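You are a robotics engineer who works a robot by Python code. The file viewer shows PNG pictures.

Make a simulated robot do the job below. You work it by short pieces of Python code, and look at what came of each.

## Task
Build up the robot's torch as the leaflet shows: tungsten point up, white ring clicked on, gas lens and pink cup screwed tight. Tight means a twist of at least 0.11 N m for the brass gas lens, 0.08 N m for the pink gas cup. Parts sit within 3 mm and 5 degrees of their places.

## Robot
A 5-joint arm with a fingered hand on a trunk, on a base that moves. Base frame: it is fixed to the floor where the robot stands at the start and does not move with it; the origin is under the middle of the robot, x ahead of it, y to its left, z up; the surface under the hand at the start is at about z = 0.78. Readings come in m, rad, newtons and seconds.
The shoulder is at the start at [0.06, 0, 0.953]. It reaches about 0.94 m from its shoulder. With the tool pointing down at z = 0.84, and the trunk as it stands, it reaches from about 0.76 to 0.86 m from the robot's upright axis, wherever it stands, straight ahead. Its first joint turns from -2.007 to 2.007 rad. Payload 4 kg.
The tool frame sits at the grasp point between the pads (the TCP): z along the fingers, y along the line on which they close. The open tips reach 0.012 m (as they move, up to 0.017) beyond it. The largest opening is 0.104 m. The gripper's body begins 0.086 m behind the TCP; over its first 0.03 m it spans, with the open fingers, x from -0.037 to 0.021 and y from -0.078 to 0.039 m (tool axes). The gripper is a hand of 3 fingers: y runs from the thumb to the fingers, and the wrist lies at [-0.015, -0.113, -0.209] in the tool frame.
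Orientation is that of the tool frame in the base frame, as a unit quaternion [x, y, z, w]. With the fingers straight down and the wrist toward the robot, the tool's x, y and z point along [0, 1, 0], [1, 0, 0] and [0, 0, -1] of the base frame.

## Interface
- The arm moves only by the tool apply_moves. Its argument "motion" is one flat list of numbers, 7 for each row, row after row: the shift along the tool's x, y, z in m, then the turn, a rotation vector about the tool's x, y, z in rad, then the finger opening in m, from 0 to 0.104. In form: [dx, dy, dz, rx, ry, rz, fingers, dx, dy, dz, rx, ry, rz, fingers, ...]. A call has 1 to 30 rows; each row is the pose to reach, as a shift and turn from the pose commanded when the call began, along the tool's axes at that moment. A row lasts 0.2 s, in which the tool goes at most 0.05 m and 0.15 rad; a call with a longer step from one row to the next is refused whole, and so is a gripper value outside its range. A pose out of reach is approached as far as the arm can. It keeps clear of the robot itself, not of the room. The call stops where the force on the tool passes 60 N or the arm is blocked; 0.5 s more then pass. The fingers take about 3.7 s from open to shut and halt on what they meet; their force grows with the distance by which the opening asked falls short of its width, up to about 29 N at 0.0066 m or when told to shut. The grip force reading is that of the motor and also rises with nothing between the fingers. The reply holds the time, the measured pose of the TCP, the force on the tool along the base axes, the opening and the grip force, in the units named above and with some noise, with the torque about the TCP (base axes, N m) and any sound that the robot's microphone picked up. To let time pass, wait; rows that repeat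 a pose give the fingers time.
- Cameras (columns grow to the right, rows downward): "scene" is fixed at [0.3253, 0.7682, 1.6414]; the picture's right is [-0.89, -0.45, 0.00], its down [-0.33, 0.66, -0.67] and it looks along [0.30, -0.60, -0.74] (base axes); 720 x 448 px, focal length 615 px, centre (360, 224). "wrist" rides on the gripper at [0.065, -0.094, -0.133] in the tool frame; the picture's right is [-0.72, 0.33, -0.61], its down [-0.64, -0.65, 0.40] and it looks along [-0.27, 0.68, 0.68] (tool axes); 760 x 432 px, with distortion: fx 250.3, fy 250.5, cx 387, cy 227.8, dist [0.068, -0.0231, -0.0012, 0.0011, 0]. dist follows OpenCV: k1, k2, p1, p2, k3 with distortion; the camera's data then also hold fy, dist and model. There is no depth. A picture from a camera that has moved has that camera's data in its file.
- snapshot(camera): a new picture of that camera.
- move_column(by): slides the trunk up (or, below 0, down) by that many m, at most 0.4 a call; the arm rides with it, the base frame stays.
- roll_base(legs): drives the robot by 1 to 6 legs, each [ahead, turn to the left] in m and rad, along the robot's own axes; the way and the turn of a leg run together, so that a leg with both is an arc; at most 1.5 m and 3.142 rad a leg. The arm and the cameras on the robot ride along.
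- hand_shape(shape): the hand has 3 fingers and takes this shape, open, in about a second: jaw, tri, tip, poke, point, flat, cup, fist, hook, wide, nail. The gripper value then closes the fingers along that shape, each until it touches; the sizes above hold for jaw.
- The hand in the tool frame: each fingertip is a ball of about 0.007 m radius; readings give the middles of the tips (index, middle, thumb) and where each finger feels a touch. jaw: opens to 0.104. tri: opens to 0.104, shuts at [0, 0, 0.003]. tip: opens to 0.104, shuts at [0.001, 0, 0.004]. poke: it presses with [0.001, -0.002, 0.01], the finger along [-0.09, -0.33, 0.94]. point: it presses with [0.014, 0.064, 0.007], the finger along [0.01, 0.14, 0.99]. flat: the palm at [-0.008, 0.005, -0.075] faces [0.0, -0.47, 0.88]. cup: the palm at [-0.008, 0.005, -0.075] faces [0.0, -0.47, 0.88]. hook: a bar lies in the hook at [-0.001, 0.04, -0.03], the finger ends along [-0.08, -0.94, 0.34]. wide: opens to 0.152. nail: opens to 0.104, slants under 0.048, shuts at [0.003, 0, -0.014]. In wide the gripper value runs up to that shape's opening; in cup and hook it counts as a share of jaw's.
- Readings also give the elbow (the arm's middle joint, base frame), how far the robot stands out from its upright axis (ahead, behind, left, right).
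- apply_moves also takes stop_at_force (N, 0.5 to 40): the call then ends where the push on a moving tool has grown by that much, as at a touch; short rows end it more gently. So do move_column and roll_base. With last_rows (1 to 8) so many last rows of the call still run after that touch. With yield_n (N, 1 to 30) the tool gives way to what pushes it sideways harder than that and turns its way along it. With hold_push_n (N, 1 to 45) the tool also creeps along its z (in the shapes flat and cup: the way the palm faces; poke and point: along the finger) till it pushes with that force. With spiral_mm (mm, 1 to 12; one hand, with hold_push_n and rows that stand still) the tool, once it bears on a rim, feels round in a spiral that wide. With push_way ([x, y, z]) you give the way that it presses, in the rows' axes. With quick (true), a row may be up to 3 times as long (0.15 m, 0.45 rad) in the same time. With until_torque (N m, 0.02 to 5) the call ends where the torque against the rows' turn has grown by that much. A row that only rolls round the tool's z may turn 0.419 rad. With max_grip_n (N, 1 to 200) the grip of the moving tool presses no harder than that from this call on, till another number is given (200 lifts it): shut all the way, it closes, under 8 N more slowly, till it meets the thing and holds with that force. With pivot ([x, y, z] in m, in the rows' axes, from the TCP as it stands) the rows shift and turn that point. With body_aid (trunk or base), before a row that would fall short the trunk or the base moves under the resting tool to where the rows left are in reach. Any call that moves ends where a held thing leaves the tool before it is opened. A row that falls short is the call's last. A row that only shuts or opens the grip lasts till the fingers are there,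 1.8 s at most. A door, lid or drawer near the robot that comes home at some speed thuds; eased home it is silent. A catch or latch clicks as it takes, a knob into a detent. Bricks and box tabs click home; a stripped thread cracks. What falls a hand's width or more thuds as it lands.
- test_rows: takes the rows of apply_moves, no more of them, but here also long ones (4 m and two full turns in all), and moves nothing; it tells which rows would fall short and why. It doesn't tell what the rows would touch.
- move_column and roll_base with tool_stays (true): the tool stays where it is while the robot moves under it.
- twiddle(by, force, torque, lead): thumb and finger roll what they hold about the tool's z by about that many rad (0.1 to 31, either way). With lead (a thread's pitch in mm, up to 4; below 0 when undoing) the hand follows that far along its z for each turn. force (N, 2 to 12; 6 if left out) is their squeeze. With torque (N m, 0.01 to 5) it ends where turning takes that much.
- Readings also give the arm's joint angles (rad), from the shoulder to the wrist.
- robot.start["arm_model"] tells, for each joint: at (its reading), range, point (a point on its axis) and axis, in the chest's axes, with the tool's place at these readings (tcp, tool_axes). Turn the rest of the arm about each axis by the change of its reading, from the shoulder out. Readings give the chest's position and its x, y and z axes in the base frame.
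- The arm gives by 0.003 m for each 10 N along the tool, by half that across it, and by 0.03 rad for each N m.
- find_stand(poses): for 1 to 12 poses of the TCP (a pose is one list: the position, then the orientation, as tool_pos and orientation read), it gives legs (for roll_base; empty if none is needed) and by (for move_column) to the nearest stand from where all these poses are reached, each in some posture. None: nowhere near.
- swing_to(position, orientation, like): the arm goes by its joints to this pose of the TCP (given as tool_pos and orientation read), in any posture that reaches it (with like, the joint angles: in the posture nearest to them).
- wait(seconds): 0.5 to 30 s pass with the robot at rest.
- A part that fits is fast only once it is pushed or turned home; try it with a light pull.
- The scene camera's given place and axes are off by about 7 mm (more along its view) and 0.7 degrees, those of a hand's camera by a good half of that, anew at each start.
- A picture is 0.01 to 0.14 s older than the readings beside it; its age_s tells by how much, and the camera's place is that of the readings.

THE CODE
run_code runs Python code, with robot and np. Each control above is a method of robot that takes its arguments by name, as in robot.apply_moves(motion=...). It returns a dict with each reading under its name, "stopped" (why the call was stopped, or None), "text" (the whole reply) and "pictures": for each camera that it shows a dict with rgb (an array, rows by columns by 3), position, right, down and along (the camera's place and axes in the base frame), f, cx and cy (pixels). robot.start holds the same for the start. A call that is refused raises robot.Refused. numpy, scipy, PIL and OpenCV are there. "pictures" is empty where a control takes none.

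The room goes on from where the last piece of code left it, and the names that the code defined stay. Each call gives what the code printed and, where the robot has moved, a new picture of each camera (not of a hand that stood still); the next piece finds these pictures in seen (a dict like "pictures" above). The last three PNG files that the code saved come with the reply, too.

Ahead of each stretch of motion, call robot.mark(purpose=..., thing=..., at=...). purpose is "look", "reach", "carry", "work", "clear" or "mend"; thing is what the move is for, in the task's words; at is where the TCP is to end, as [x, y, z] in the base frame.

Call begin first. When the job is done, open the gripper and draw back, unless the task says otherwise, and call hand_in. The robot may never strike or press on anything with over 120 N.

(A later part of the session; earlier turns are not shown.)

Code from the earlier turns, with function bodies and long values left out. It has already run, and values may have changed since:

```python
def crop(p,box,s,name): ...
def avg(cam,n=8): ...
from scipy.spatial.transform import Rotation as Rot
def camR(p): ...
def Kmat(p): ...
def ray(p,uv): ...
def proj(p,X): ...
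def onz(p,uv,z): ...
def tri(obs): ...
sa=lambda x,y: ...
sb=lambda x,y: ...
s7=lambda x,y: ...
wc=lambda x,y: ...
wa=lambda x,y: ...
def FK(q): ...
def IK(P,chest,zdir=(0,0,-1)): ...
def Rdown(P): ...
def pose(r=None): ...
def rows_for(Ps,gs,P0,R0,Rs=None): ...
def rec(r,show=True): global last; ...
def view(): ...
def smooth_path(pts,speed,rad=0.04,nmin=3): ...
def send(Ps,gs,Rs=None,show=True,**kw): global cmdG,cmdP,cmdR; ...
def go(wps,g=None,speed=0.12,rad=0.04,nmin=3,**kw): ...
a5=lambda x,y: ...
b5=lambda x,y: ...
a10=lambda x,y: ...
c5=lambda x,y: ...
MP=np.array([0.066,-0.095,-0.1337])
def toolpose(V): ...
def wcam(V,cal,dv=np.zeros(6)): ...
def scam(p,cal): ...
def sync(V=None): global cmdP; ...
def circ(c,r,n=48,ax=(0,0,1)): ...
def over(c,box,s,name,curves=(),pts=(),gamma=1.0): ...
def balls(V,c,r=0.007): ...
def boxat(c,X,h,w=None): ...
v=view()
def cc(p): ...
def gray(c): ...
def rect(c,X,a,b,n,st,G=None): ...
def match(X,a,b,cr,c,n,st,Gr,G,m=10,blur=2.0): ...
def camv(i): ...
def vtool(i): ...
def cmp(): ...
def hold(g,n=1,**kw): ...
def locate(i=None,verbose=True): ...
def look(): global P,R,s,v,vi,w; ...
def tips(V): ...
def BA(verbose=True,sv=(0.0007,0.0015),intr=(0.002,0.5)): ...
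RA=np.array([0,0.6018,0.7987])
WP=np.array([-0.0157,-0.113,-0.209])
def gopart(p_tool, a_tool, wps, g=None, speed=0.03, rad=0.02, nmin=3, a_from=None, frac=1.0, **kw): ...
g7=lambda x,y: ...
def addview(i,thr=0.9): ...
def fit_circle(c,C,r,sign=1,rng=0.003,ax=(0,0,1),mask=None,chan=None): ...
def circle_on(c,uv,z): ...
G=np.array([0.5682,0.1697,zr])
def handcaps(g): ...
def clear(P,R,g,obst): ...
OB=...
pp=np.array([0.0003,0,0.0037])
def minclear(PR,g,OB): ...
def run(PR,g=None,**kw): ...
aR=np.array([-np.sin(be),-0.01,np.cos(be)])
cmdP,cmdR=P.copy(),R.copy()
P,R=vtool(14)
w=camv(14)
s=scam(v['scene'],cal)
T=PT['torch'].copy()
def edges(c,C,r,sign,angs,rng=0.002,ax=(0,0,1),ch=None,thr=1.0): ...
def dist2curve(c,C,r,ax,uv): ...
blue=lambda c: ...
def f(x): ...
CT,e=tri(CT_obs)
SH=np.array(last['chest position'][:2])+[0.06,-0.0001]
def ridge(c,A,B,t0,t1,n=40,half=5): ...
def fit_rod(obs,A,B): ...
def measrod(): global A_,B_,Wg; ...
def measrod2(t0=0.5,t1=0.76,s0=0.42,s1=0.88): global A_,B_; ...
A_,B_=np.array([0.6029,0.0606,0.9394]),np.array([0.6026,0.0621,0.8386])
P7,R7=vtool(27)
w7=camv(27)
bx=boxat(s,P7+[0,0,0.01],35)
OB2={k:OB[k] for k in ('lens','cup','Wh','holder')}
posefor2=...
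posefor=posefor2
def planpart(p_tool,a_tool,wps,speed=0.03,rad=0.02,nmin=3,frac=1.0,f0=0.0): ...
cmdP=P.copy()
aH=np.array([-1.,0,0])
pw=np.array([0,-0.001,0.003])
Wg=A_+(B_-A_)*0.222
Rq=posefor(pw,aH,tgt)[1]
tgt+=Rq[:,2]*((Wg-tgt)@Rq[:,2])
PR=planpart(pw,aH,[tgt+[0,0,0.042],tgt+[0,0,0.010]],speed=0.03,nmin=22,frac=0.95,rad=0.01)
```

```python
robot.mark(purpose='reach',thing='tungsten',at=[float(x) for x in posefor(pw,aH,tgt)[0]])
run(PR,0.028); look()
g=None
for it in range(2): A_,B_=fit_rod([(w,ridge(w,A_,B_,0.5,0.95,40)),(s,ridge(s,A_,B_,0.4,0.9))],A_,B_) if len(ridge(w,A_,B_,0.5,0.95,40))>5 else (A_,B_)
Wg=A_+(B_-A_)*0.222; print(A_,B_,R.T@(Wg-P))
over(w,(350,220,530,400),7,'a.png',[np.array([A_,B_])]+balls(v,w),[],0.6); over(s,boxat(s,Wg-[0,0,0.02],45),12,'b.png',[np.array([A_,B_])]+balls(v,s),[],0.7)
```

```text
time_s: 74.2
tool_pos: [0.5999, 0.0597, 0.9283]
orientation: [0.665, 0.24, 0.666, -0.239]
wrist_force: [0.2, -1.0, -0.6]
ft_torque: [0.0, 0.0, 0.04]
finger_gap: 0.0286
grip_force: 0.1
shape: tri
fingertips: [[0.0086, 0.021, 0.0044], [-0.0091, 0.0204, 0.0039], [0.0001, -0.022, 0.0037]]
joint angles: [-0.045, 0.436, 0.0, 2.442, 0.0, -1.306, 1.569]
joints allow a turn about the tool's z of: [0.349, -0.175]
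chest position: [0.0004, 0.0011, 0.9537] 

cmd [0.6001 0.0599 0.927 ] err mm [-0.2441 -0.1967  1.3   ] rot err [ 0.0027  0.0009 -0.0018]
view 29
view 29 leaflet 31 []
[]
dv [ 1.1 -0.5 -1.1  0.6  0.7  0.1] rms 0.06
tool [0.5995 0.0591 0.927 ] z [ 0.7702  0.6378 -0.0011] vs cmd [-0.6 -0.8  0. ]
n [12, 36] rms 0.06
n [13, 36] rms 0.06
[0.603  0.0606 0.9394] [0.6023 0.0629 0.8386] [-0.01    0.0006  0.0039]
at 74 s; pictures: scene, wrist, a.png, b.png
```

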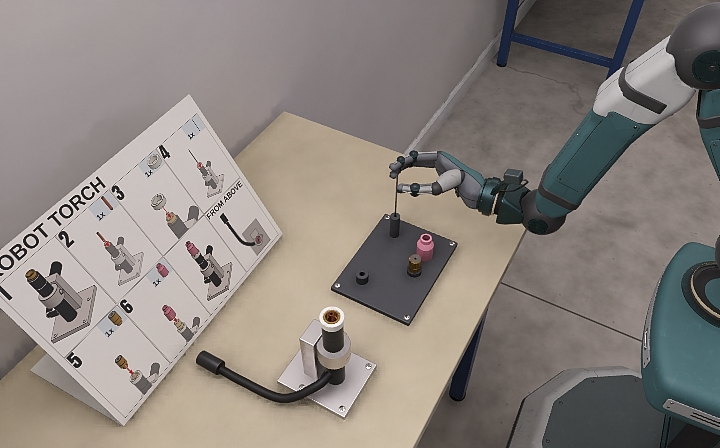

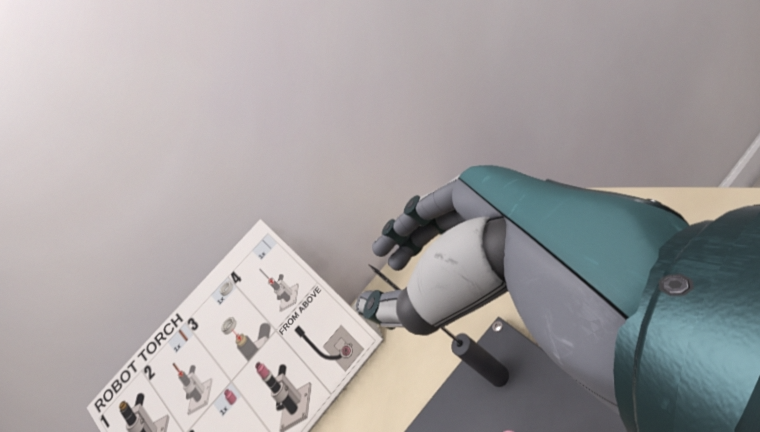

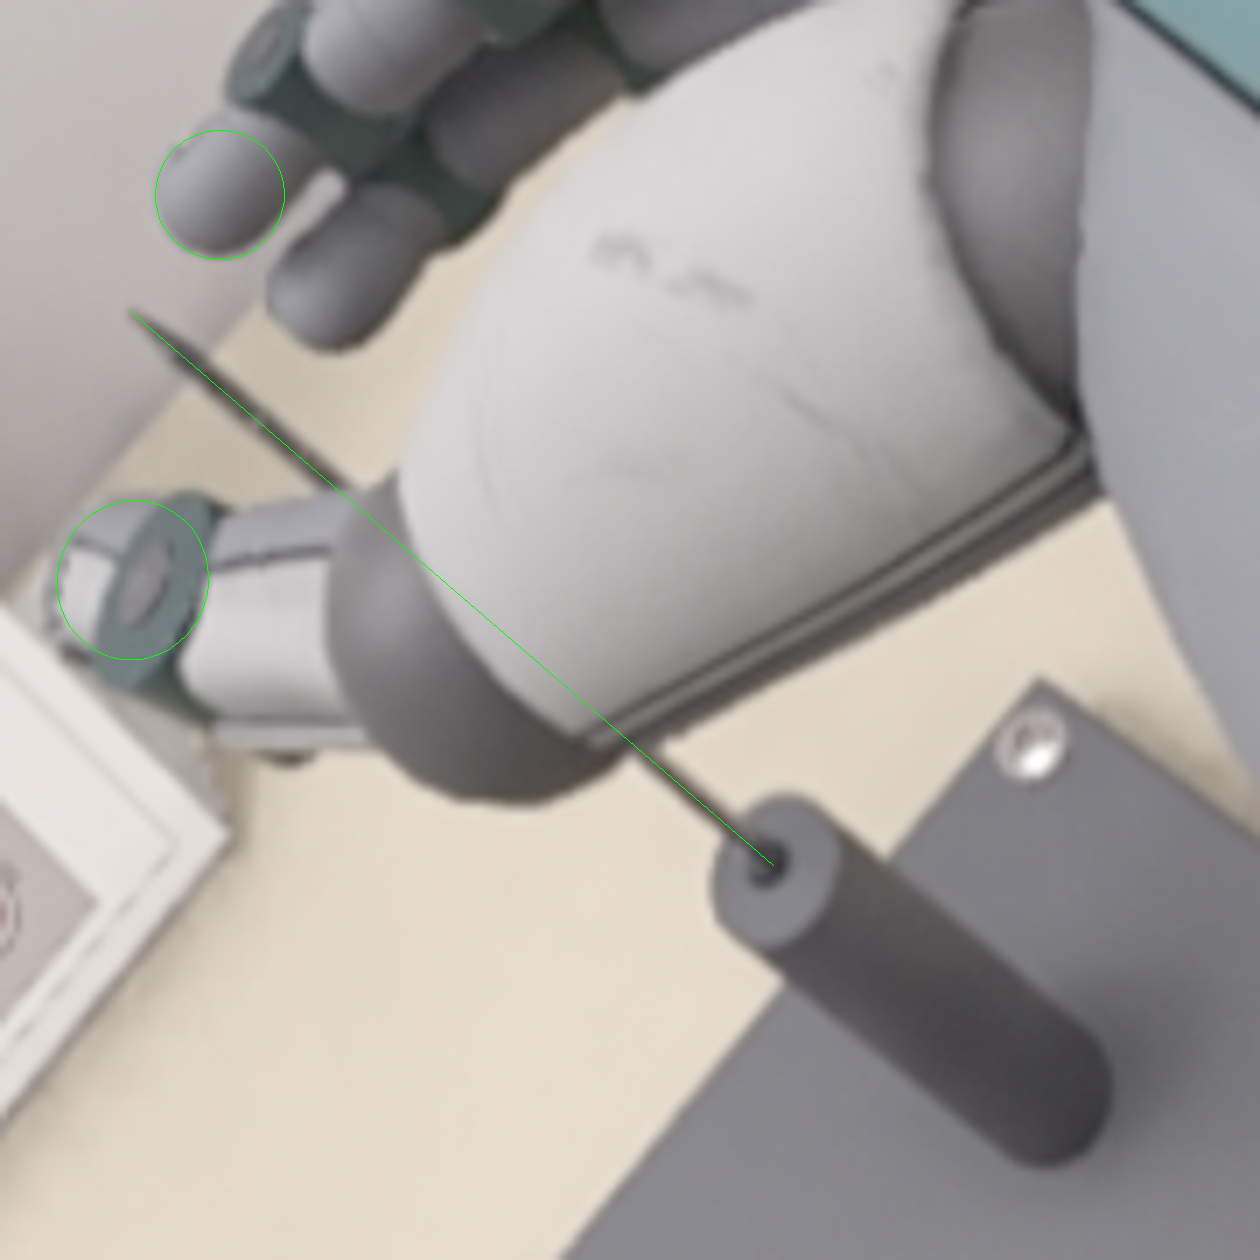

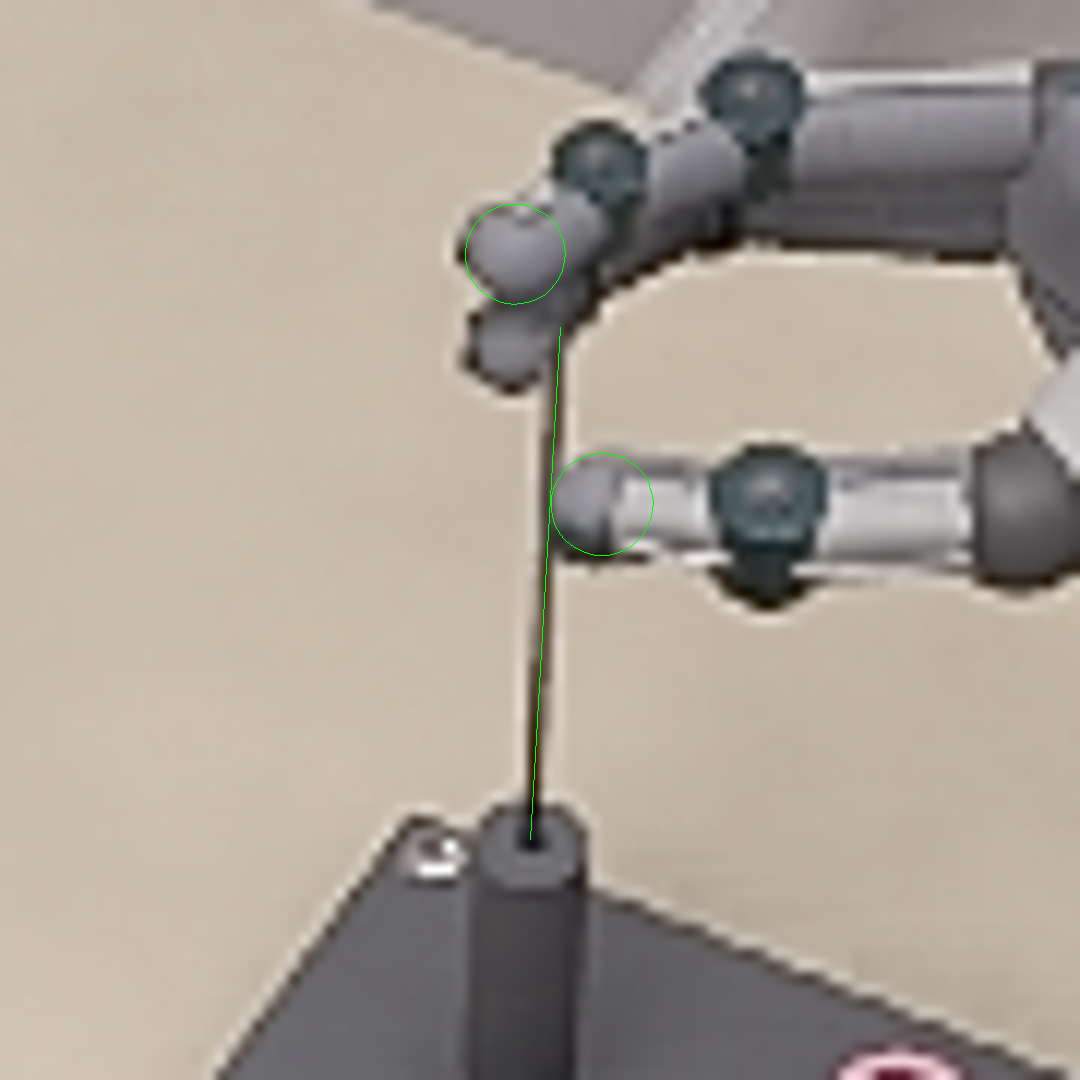

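```python
cmdP=P.copy(); pw=np.array([0,-0.001,0.0021])
tgt=np.array([0.6021,0.0628,0.917]); tgt+=R[:,2]*((Wg-tgt)@R[:,2])
run(planpart(pw,aH,[tgt],speed=0.015),0.021,show=False); look()
def measH():
    global A_,B_
    for it in range(2):
        u=[x for x in (ridge(w,A_,B_,0.06,0.3,15,half=4),ridge(w,A_,B_,0.7,0.95,20,half=4)) if len(x)]
        A_,B_=fit_rod([(w,np.concatenate(u)),(s,ridge(s,A_,B_,0.45,0.9))],A_,B_)
    a,b=R.T@(A_-P),R.T@(B_-P); dd=(b-a)/-(b-a)[0]; g=a+dd*a[0]; print(A_,B_,'at pinch (tool)',g,'dir',dd,'world',P+R@g); return g,dd
g,dd=measH()
if 0.0010<g[2]<0.0032:
    cmdP=P.copy(); hold(0.0,4,max_grip_n=5); look()
over(w,(350,220,530,400),7,'a.png',[np.array([A_,B_])]+balls(v,w),[],0.6); over(s,boxat(s,Wg-[0,0,0.02],45),12,'b.png',[np.array([A_,B_])]+balls(v,s),[],0.7)
```

```text
view 30
view 30 leaflet 32 []
[]
dv [ 1.4  0.4 -0.5 -1.4  1.2  0.5] rms 0.11
tool [0.6002 0.0605 0.9173] z [ 0.7685  0.6399 -0.0025] vs cmd [-0.5  0.2  0.3]
n [21, 32] rms 0.09
n [22, 32] rms 0.09
[0.6026 0.0605 0.9394] [0.6024 0.0629 0.8386] at pinch (tool) [0.     0.0012 0.0021] dir [-1.     -0.0198  0.0157] world [0.6026 0.061  0.9173]
time_s: 77.4
tool_pos: [0.6004, 0.0624, 0.9177]
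orientation: [0.666, 0.24, 0.665, -0.238]
wrist_force: [0.1, -0.4, -0.4]
mean force: [-0.21, 0.11, -0.08]
ft_torque: [0.02, 0.03, 0.01]
finger_gap: 0.0002
grip_force: 4.9
shape: tri
fingertips: [[0.009, 0.0067, 0.0054], [-0.0082, 0.0075, 0.0038], [0.0, -0.0082, 0.0023]]
touch: [[0.0091, 0.0008, 0.0009], [-0.0075, 0.001, 0.0011], [-0.0008, -0.0018, 0.0004]]
joint angles: [-0.047, 0.471, 0.0, 2.433, 0.0, -1.333, 1.569]
joints allow a turn about the tool's z of: [0.349, -0.175]
chest position: [0.0004, 0.0011, 0.9537] 

cmd [0.6002 0.0605 0.9173] err mm [0.1948 1.8591 0.3673] rot err [ 0.0005 -0.0023 -0.0022]
view 31
view 31 leaflet 32 []
[]
dv [ 1.4  0.5 -0.5 -1.4  1.2  0.6] rms 0.11
tool [0.6002 0.0605 0.9174] z [ 0.7685  0.6399 -0.0025] vs cmd [-0. -0.  0.]
at 77 s; pictures: scene, wrist, a.png, b.png
```

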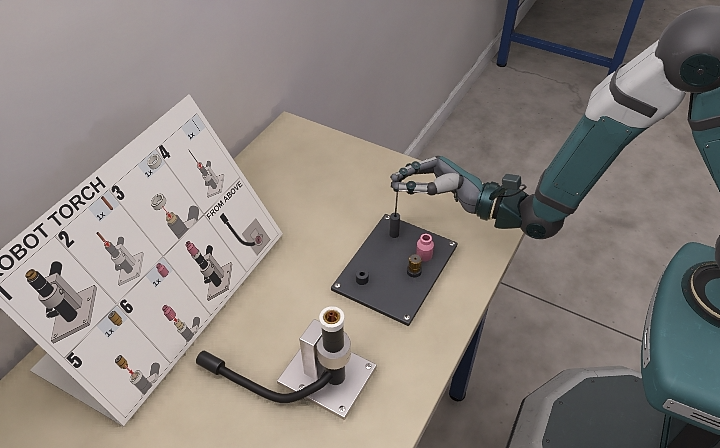

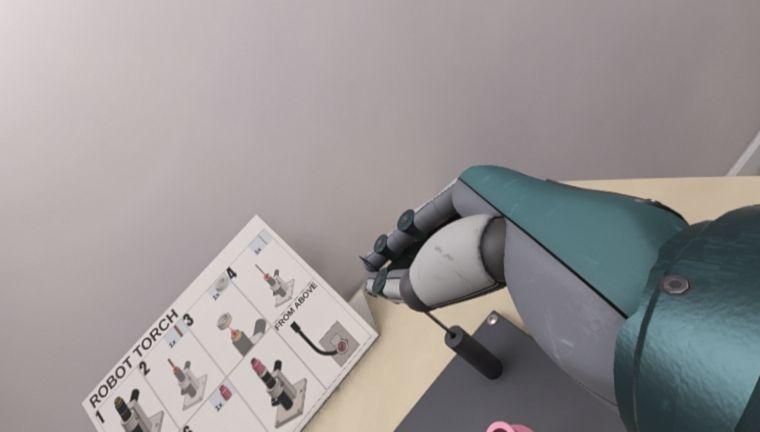

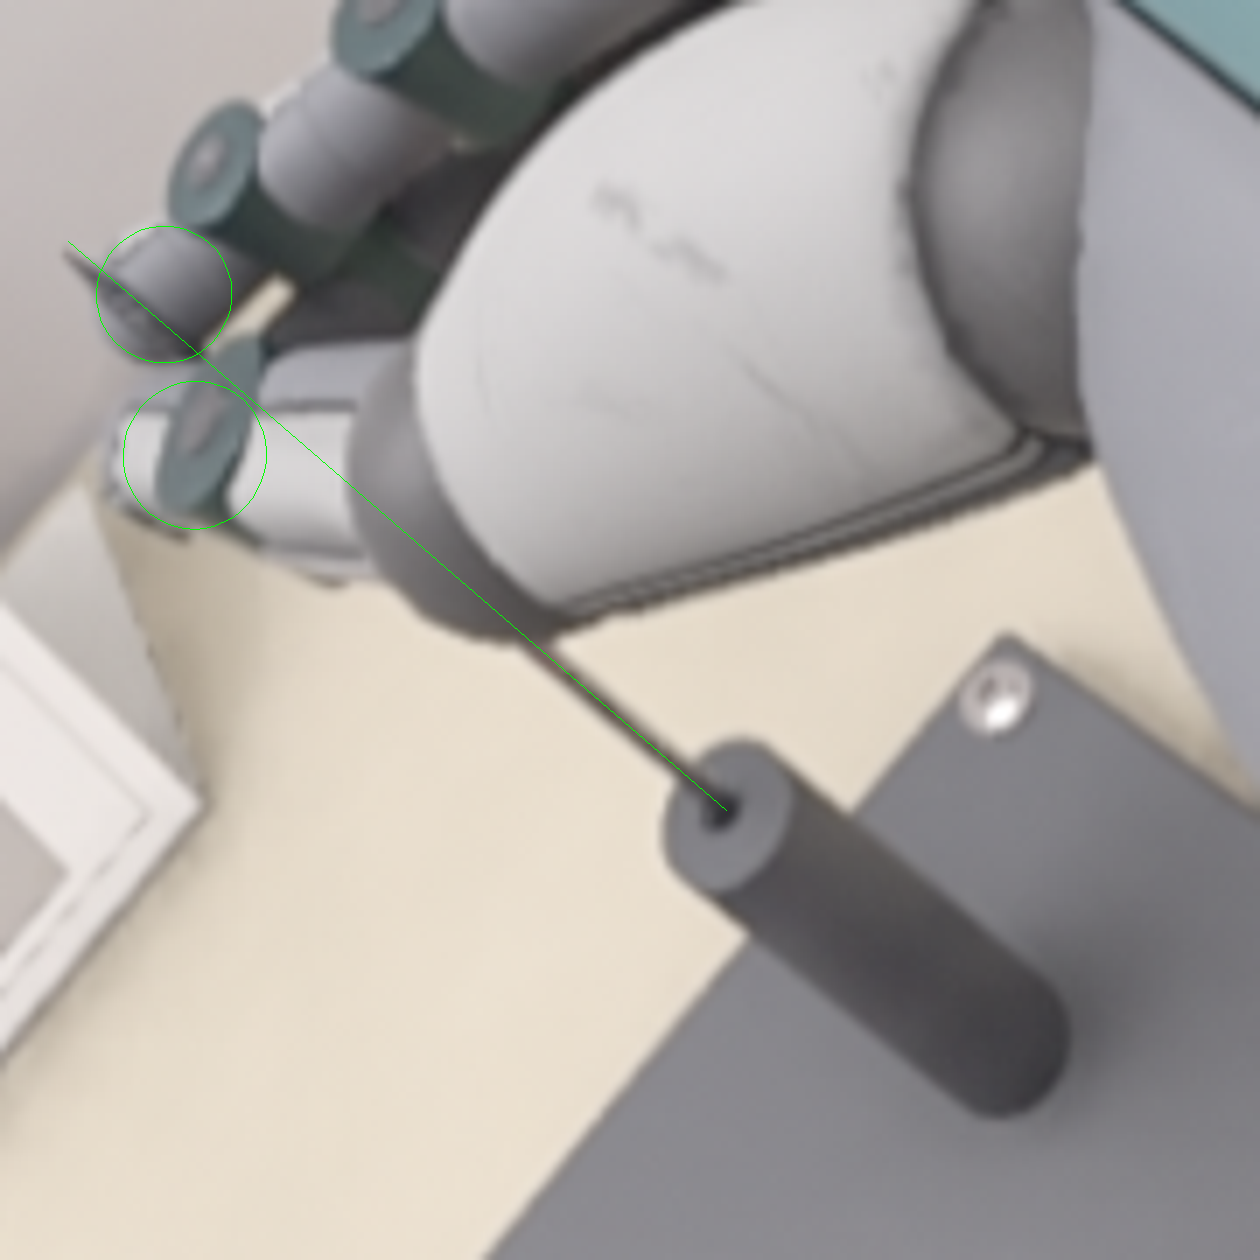

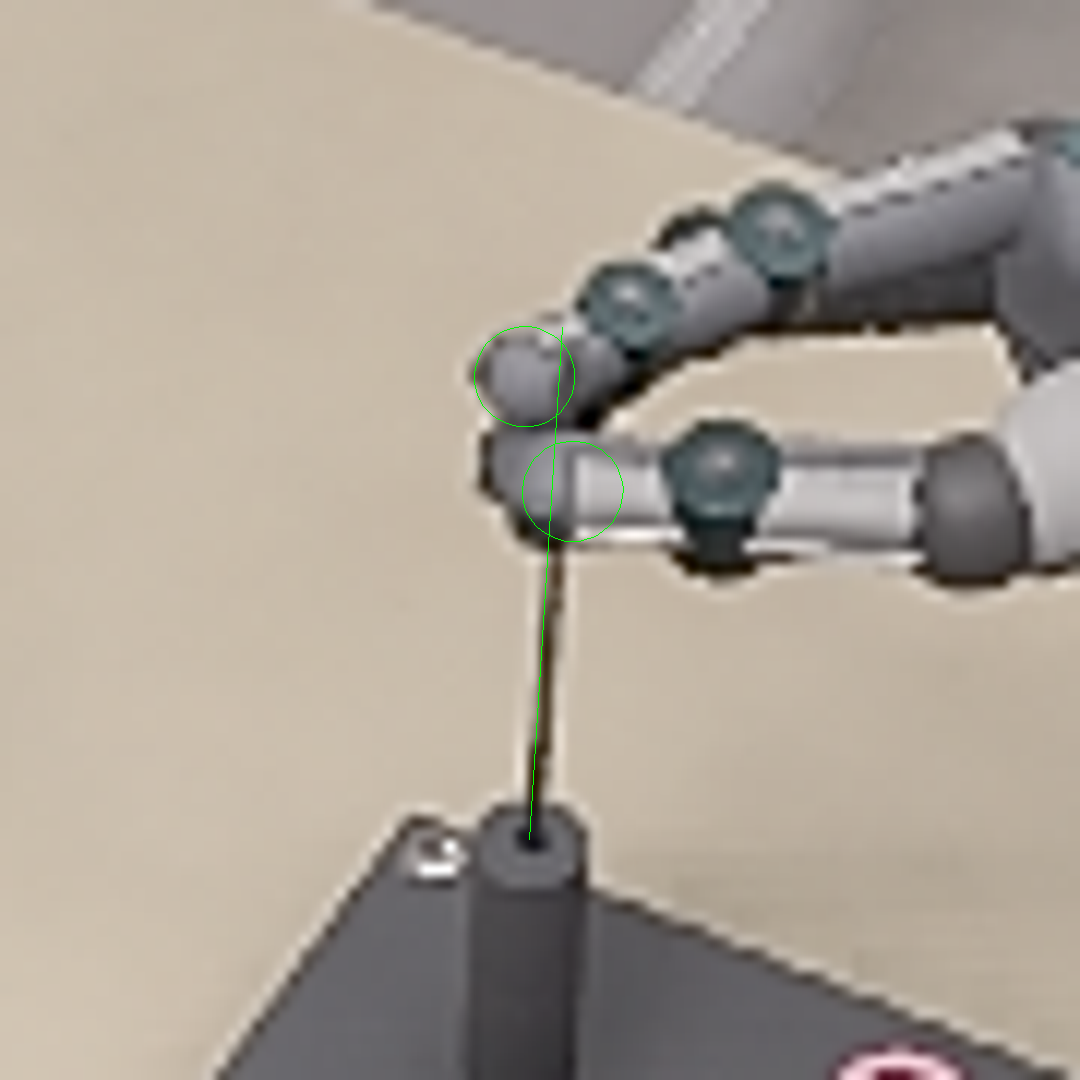

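```python
def measH(t0=0.68,t1=0.93,s0=0.45,s1=0.9,tipuv=None):
    global A_,B_
    for it in range(2):
        u=ridge(w,A_,B_,t0,t1,25,half=5)
        if tipuv is not None: u=np.r_[u,[tipuv]*8]
        A_,B_=fit_rod([(w,u),(s,ridge(s,A_,B_,s0,s1))],A_,B_)
    a,b=R.T@(A_-P),R.T@(B_-P); dd=(b-a)/-(b-a)[0]; g=a+dd*a[0]; print(A_,B_,'at pinch (tool)',g,'dir',dd,'world',P+R@g); return g,dd
g,dd=measH(tipuv=(350+66/7,220+254/7))
robot.mark(purpose='carry',thing='tungsten',at=[CT[0],CT[1],0.98])
cmdP=P.copy(); X=P+R@g
run(planpart(g,aH,[(0.6020,0.0622,X[2]+0.03)],speed=0.03)); look()
A_=P+R@(g-dd*0.022)
over(w,(350,220,530,400),7,'a.png',[np.array([A_,P+R@(g+dd*0.108)])],[],0.6); over(s,boxat(s,Wg-[0,0,0.0],45),12,'b.png',[np.array([A_,P+R@(g+dd*0.108)])],[],0.7)
```

```text
n [28, 40] rms 0.06
n [29, 40] rms 0.06
[0.6005 0.0615 0.9394] [0.602  0.0628 0.8386] at pinch (tool) [ 0.     -0.0005  0.0013] dir [-1.     -0.0004  0.0224] world [0.6008 0.0617 0.9173]
time_s: 79.0
tool_pos: [0.602, 0.061, 0.9472]
orientation: [0.666, 0.241, 0.664, -0.239]
wrist_force: [0.6, 3.1, -0.9]
ft_torque: [0.03, 0.01, -0.01]
finger_gap: 0.0002
grip_force: 4.7
shape: tri
fingertips: [[0.0096, 0.004, 0.0038], [-0.0078, 0.0044, 0.0029], [0.0006, -0.0056, 0.0037]]
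touch: [-, [-0.008, 0.0006, -0.0002], [-0.0001, -0.0016, -0.0005]]
joint angles: [-0.047, 0.374, 0.0, 2.438, 0.0, -1.241, 1.569]
joints allow a turn about the tool's z of: [0.349, -0.175]
chest position: [0.0006, 0.0013, 0.9537] 

cmd [0.6014 0.061  0.9473] err mm [ 0.6269  0.0069 -0.1484] rot err [ 0.0026 -0.0036 -0.0017]
view 32
view 32 leaflet 27 ['s2']
[]
dv [ 0.9 -0.3  0.4 -1.7  1.4  1. ] rms 0.07
tool [0.6026 0.061  0.9462] z [ 0.7681  0.6404 -0.0026] vs cmd [ 1.2 -0.  -1.2]
at 79 s; pictures: scene, wrist, a.png, b.png
```

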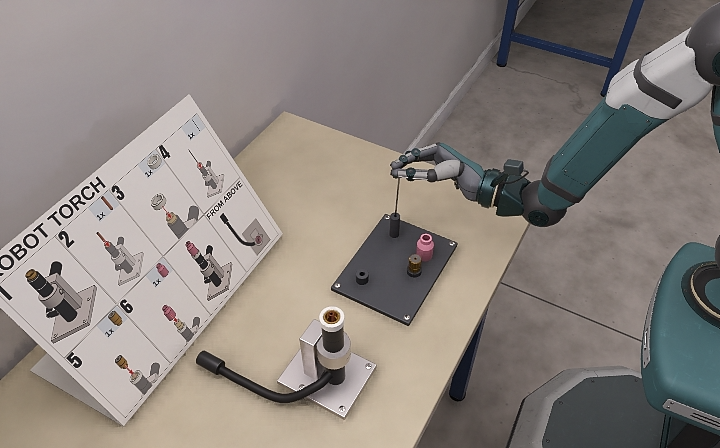

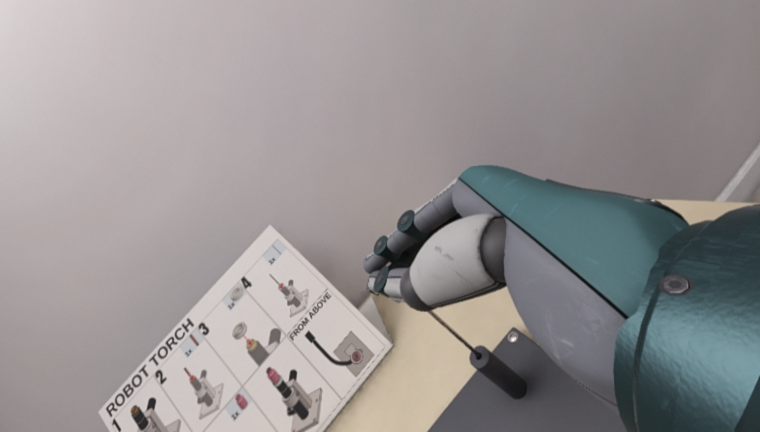

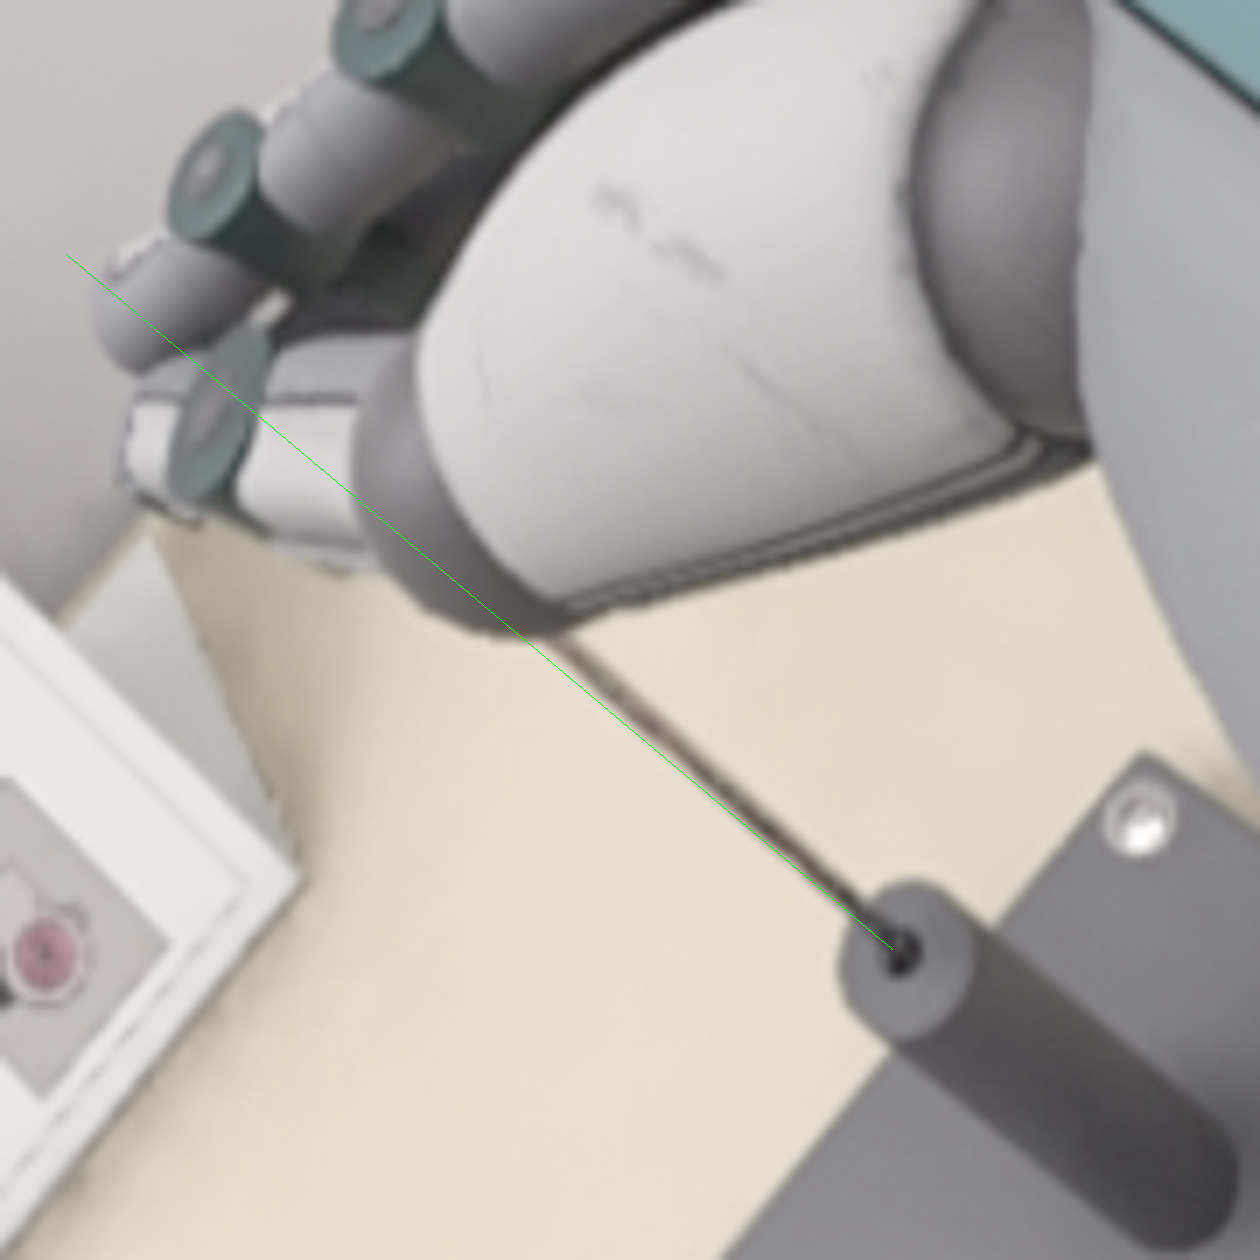

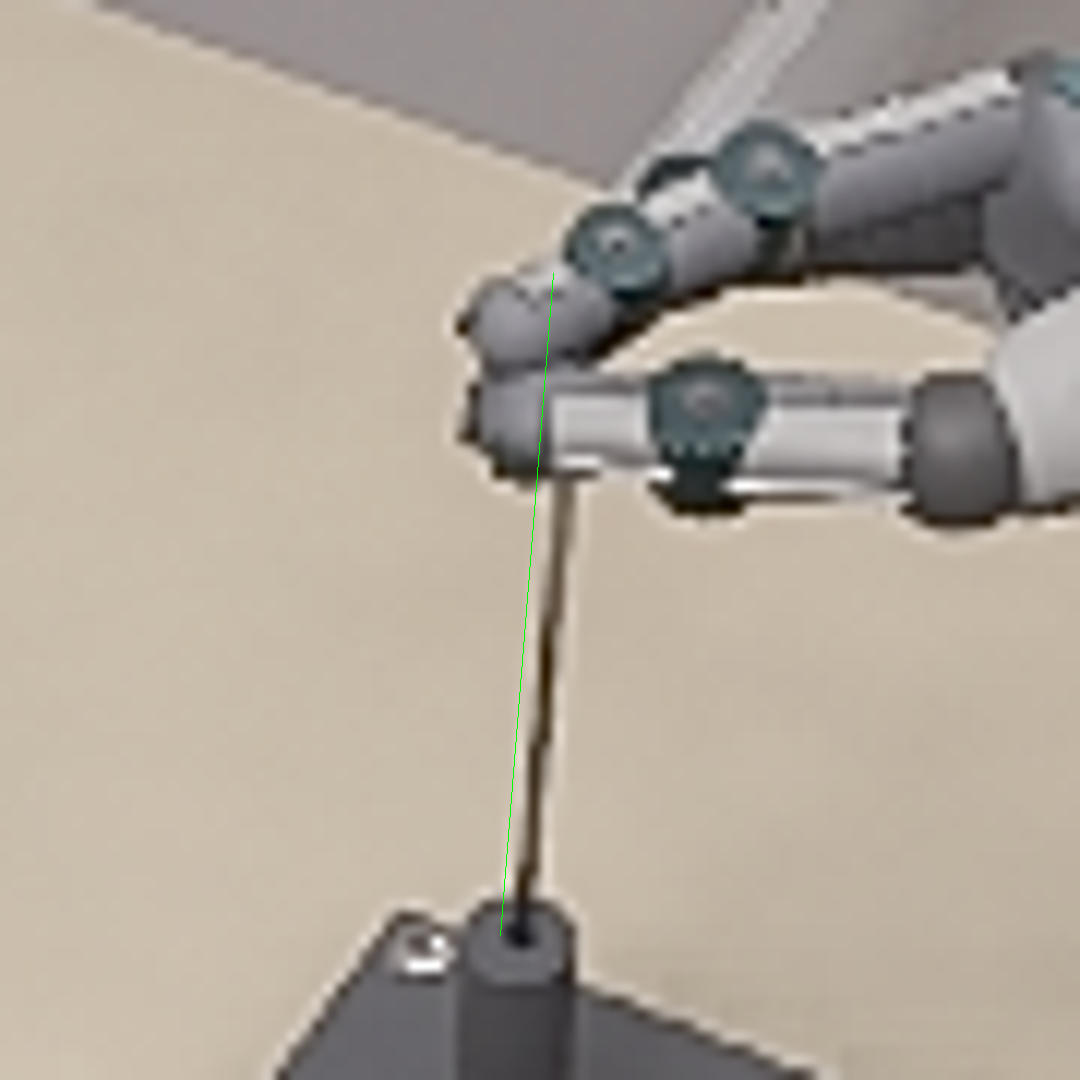

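```python
A_=np.array([0.601,0.06,0.9394]); g,dd=measH(0.45,0.93,0.3,0.9)
robot.mark(purpose='mend',thing='tungsten',at=[0.599,0.059,0.917])
cmdP=P.copy()
PR=planpart(g,aH,[(0.6021,0.0628,P[2]-0.009)],speed=0.015)
run(PR,stop_at_force=3) 
hold(0.021,1,show=False)
look(); A_[:2]=0.602,0.0625; g,dd=measH(0.65,0.93,0.4,0.9)
over(w,(350,220,530,400),7,'a.png',[np.array([A_,B_])],[],0.6); over(s,boxat(s,Wg-[0,0,0.0],45),12,'b.png',[np.array([A_,B_])],[],0.7)
```

```text
n [25, 40] rms 0.08
n [25, 40] rms 0.08
[0.6003 0.0593 0.9394] [0.6019 0.0625 0.8386] at pinch (tool) [ 0.     -0.0001 -0.0031] dir [-1.     -0.0145  0.0349] world [0.6002 0.0591 0.9462]
time_s: 80.3
tool_pos: [0.6039, 0.0636, 0.9391]
orientation: [0.664, 0.242, 0.664, -0.244]
wrist_force: [0.9, 0.9, 2.1]
ft_torque: [0.0, 0.0, -0.03]
finger_gap: 0.0002
grip_force: 5.2
shape: tri
fingertips: [[0.0096, 0.004, 0.0038], [-0.0086, 0.0045, 0.0023], [0.001, -0.0035, 0.0028]]
joint angles: [-0.054, 0.405, 0.0, 2.428, 0.0, -1.262, 1.574]
joints allow a turn about the tool's z of: [0.349, -0.175]
chest position: [0.0003, 0.0011, 0.9537] 

cmd [0.6045 0.0647 0.9372] err mm [-0.641  -1.0709  1.946 ] rot err [0.005  0.001  0.0027]
view 33
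view 33 leaflet 32 []
[]
dv [ 1.9 -1.  -0.9  1.1 -0.8 -0.7] rms 0.1
tool [0.6039 0.064  0.9382] z [0.7649 0.6442 0.0006] vs cmd [-0.7 -0.6  1. ]
n [24, 40] rms 0.03
n [23, 40] rms 0.03
[0.6044 0.0636 0.9394] [0.6023 0.0634 0.8386] at pinch (tool) [0.     0.0006 0.0002] dir [-1.     -0.0086 -0.019 ] world [0.6044 0.0636 0.9382]
at 81 s; pictures: scene, wrist, a.png, b.png
```

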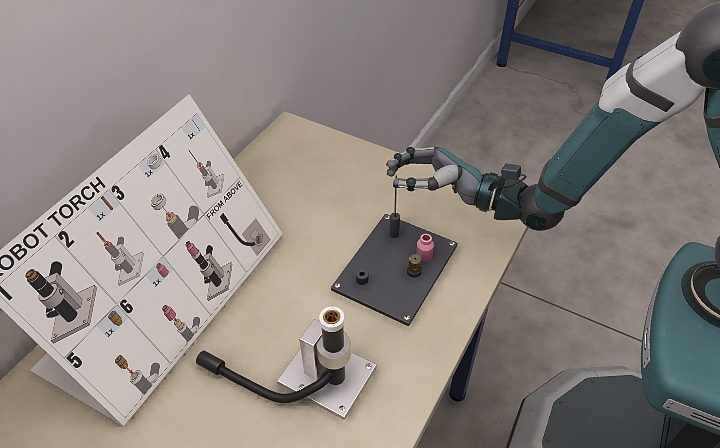

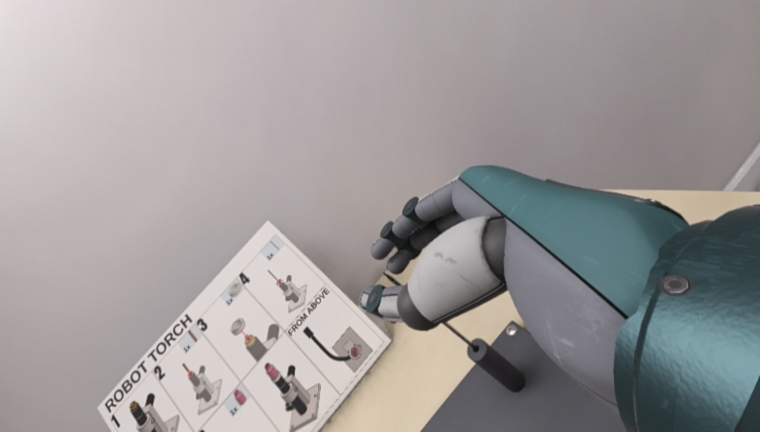

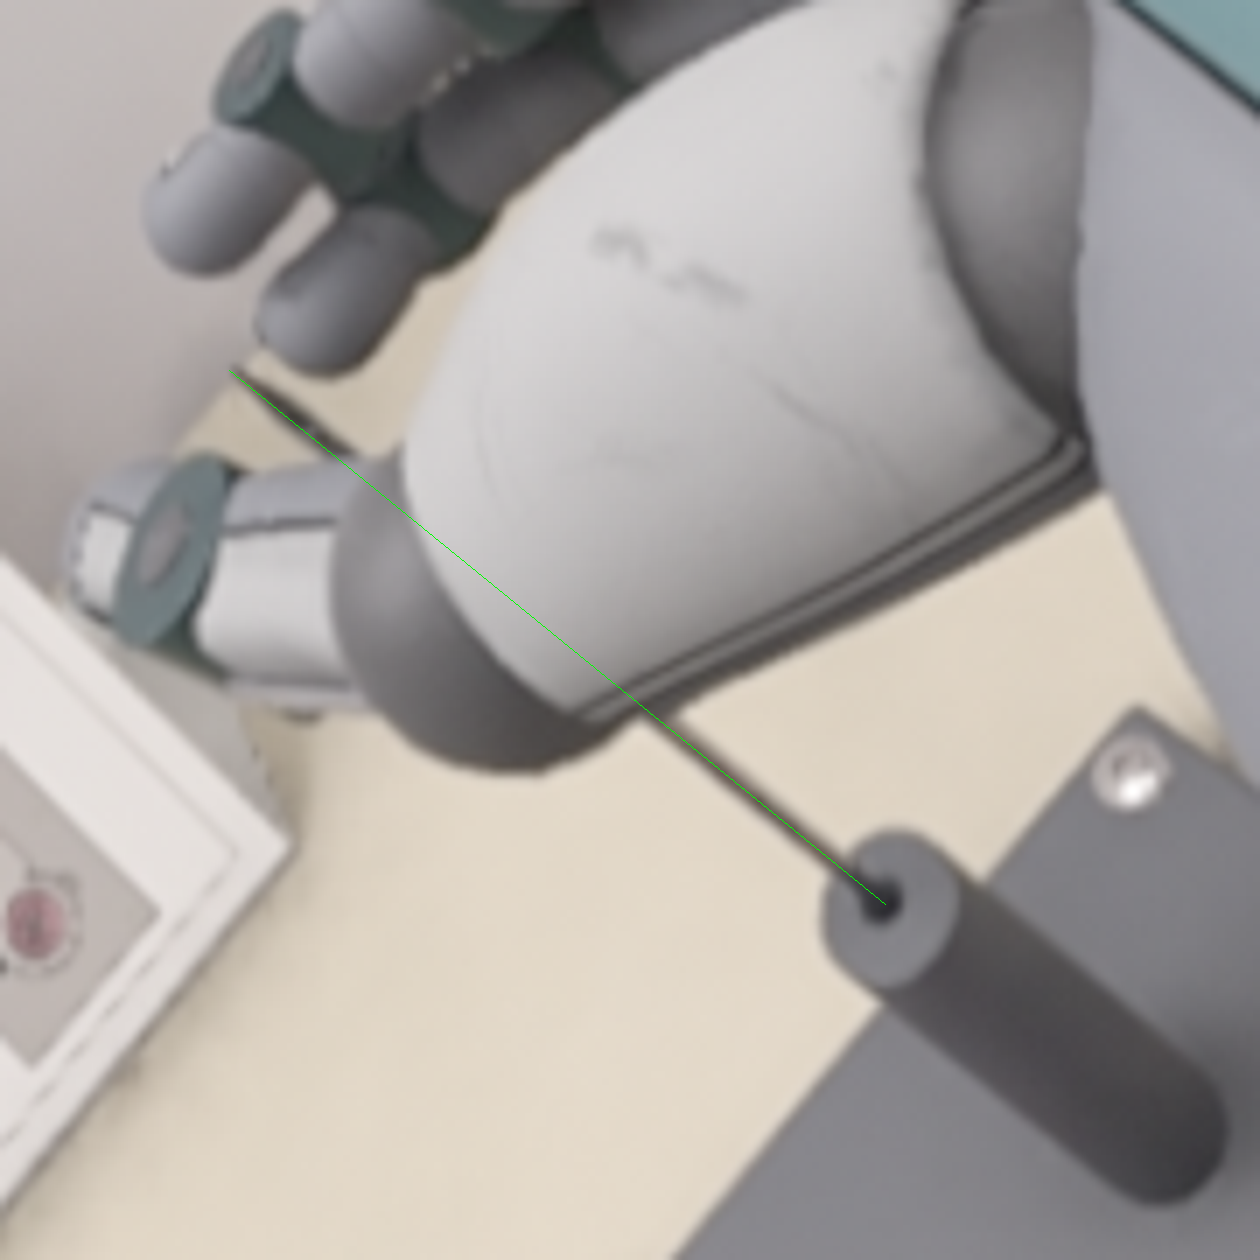

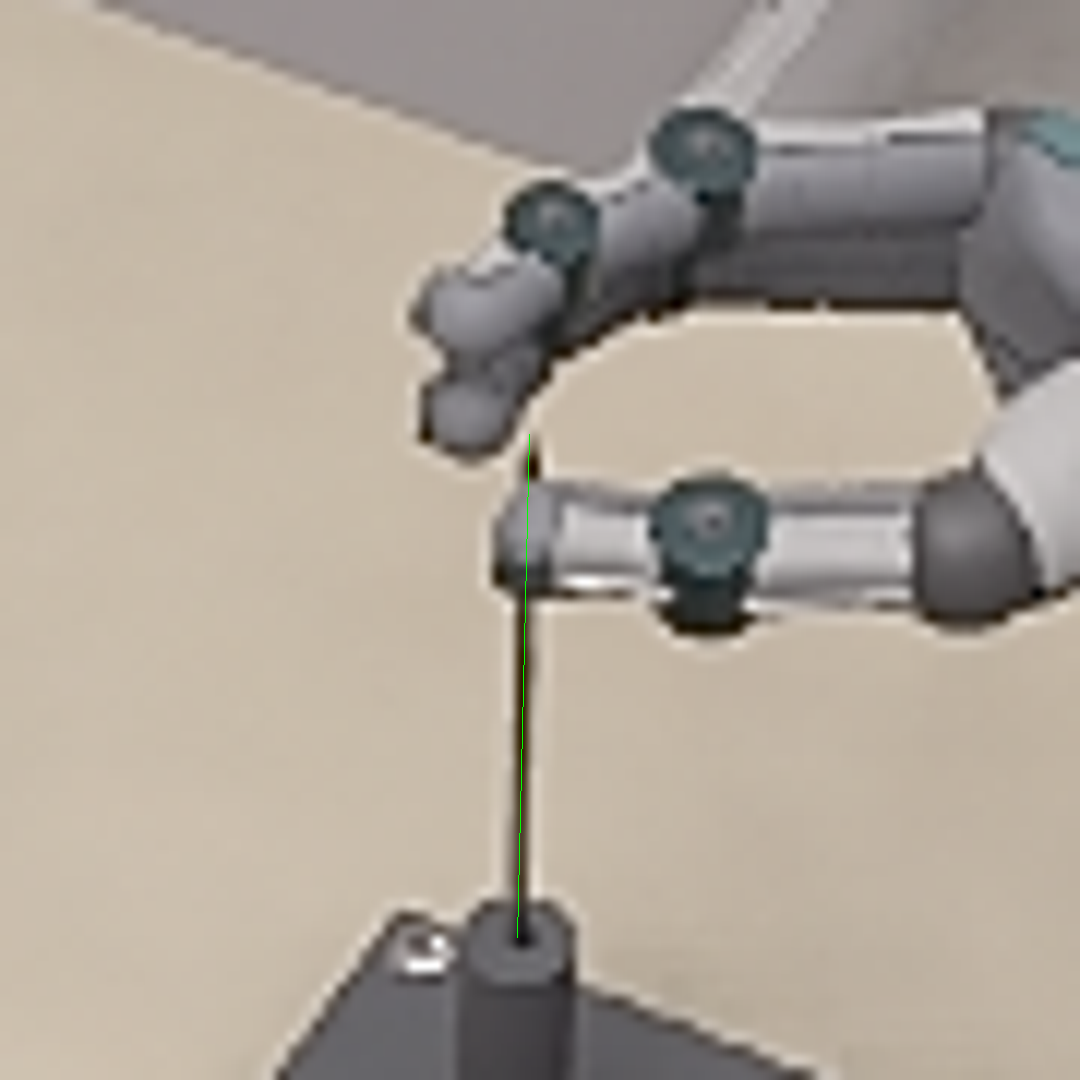

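```python
cmdP=P.copy(); pw=np.array([0,-0.0005,0.0033]); Wg=A_+(B_-A_)*0.235
run(planpart(pw,aH,[Wg+[0,0,0.006],Wg],speed=0.02,rad=0.004),0.021,show=False); look()
def measH0():
    global A_,B_
    for it in range(2):
        u=[x for x in (ridge(w,A_,B_,0.06,0.3,15,half=4),ridge(w,A_,B_,0.7,0.95,20,half=4)) if len(x)]
        A_,B_=fit_rod([(w,np.concatenate(u)),(s,ridge(s,A_,B_,0.45,0.9))],A_,B_)
    a,b=R.T@(A_-P),R.T@(B_-P); dd=(b-a)/-(b-a)[0]; g=a+dd*a[0]; print(A_,B_,'at pinch (tool)',g,'dir',dd,'world',P+R@g); return g,dd
g,dd=measH0()
if 0.0026<g[2]<0.0040:
    cmdP=P.copy(); hold(0.0,3,max_grip_n=6); look(); g,dd=measH()
    rec(robot.wait(seconds=2)); look(); g,dd=measH()
over(w,(350,220,530,400),7,'a.png',[np.array([A_,B_])],[],0.6); over(s,boxat(s,Wg-[0,0,0.02],45),12,'b.png',[np.array([A_,B_])],[],0.7)
```

```text
view 34
view 34 leaflet 31 []
[]
dv [ 0.6  0.5 -1.2 -1.1  1.   0.5] rms 0.06
tool [0.6013 0.0611 0.9161] z [ 0.768   0.6404 -0.0003] vs cmd [-0.4 -0.   0.4]
n [21, 32] rms 0.09
n [20, 30] rms 0.1
[0.6048 0.0632 0.9394] [0.6022 0.0634 0.8386] at pinch (tool) [0.     0.0002 0.0036] dir [-1.     -0.0145 -0.0175] world [0.6042 0.0632 0.9161]
time_s: 84.9
tool_pos: [0.6014, 0.0614, 0.9172]
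orientation: [0.664, 0.239, 0.666, -0.242]
wrist_force: [-0.1, 0.6, 0.1]
mean force: [-0.17, -0.08, 0.09]
ft_torque: [0.01, 0.0, 0.0]
finger_gap: 0.0009
grip_force: 5.8
shape: tri
fingertips: [[0.0089, 0.0059, 0.0036], [-0.0079, 0.0057, 0.003], [-0.0003, -0.0077, 0.0025]]
touch: [[0.0094, 0.0, 0.0035], [-0.0083, 0.0015, 0.0027], [-0.0002, -0.0034, 0.0032]]
joint angles: [-0.049, 0.476, 0.0, 2.428, 0.0, -1.333, 1.574]
joints allow a turn about the tool's z of: [0.349, -0.175]
chest position: [0.0004, 0.0011, 0.9537] 

cmd [0.6013 0.0611 0.9161] err mm [0.0965 0.3311 1.0741] rot err [0.0037 0.0041 0.003 ]
view 35
view 35 leaflet 31 []
[]
dv [ 0.6  0.4 -1.2 -1.   0.9  0.5] rms 0.06
tool [0.6013 0.0612 0.916 ] z [ 0.7678  0.6407 -0.0002] vs cmd [-0.   0.1 -0.1]
n [16, 40] rms 0.04
n [16, 40] rms 0.04
[0.6037 0.0651 0.9394] [0.6022 0.0634 0.8386] at pinch (tool) [ 0.     -0.0014  0.0038] dir [-1.      0.0074 -0.0225] world [0.6034 0.0647 0.916 ]
time_s: 86.9
tool_pos: [0.6014, 0.0614, 0.9172]
orientation: [0.664, 0.239, 0.666, -0.242]
wrist_force: [0.7, -0.6, -0.2]
mean force: [-0.18, -0.02, 0.15]
ft_torque: [0.02, 0.01, -0.01]
finger_gap: 0.0009
grip_force: 5.7
shape: tri
fingertips: [[0.0089, 0.0059, 0.0036], [-0.0079, 0.0057, 0.003], [-0.0003, -0.0077, 0.0025]]
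touch: [[0.0093, 0.0, 0.0049], [-0.0081, 0.0012, 0.0029], [0.0006, -0.0037, 0.0035]]
joint angles: [-0.049, 0.476, 0.0, 2.428, 0.0, -1.333, 1.574]
chest position: [0.0004, 0.0011, 0.9537] 

view 36
view 36 leaflet 31 []
[]
dv [ 0.6  0.4 -1.2 -1.   0.9  0.5] rms 0.06
tool [0.6013 0.0612 0.916 ] z [ 0.7679  0.6406 -0.0002] vs cmd [ 0.   0.1 -0.1]
n [16, 40] rms 0.04
n [16, 40] rms 0.04
[0.6037 0.065  0.9394] [0.6022 0.0634 0.8386] at pinch (tool) [ 0.     -0.0013  0.0038] dir [-1.      0.0066 -0.022 ] world [0.6034 0.0647 0.916 ]
at 87 s; pictures: scene, wrist, a.png, b.png
```

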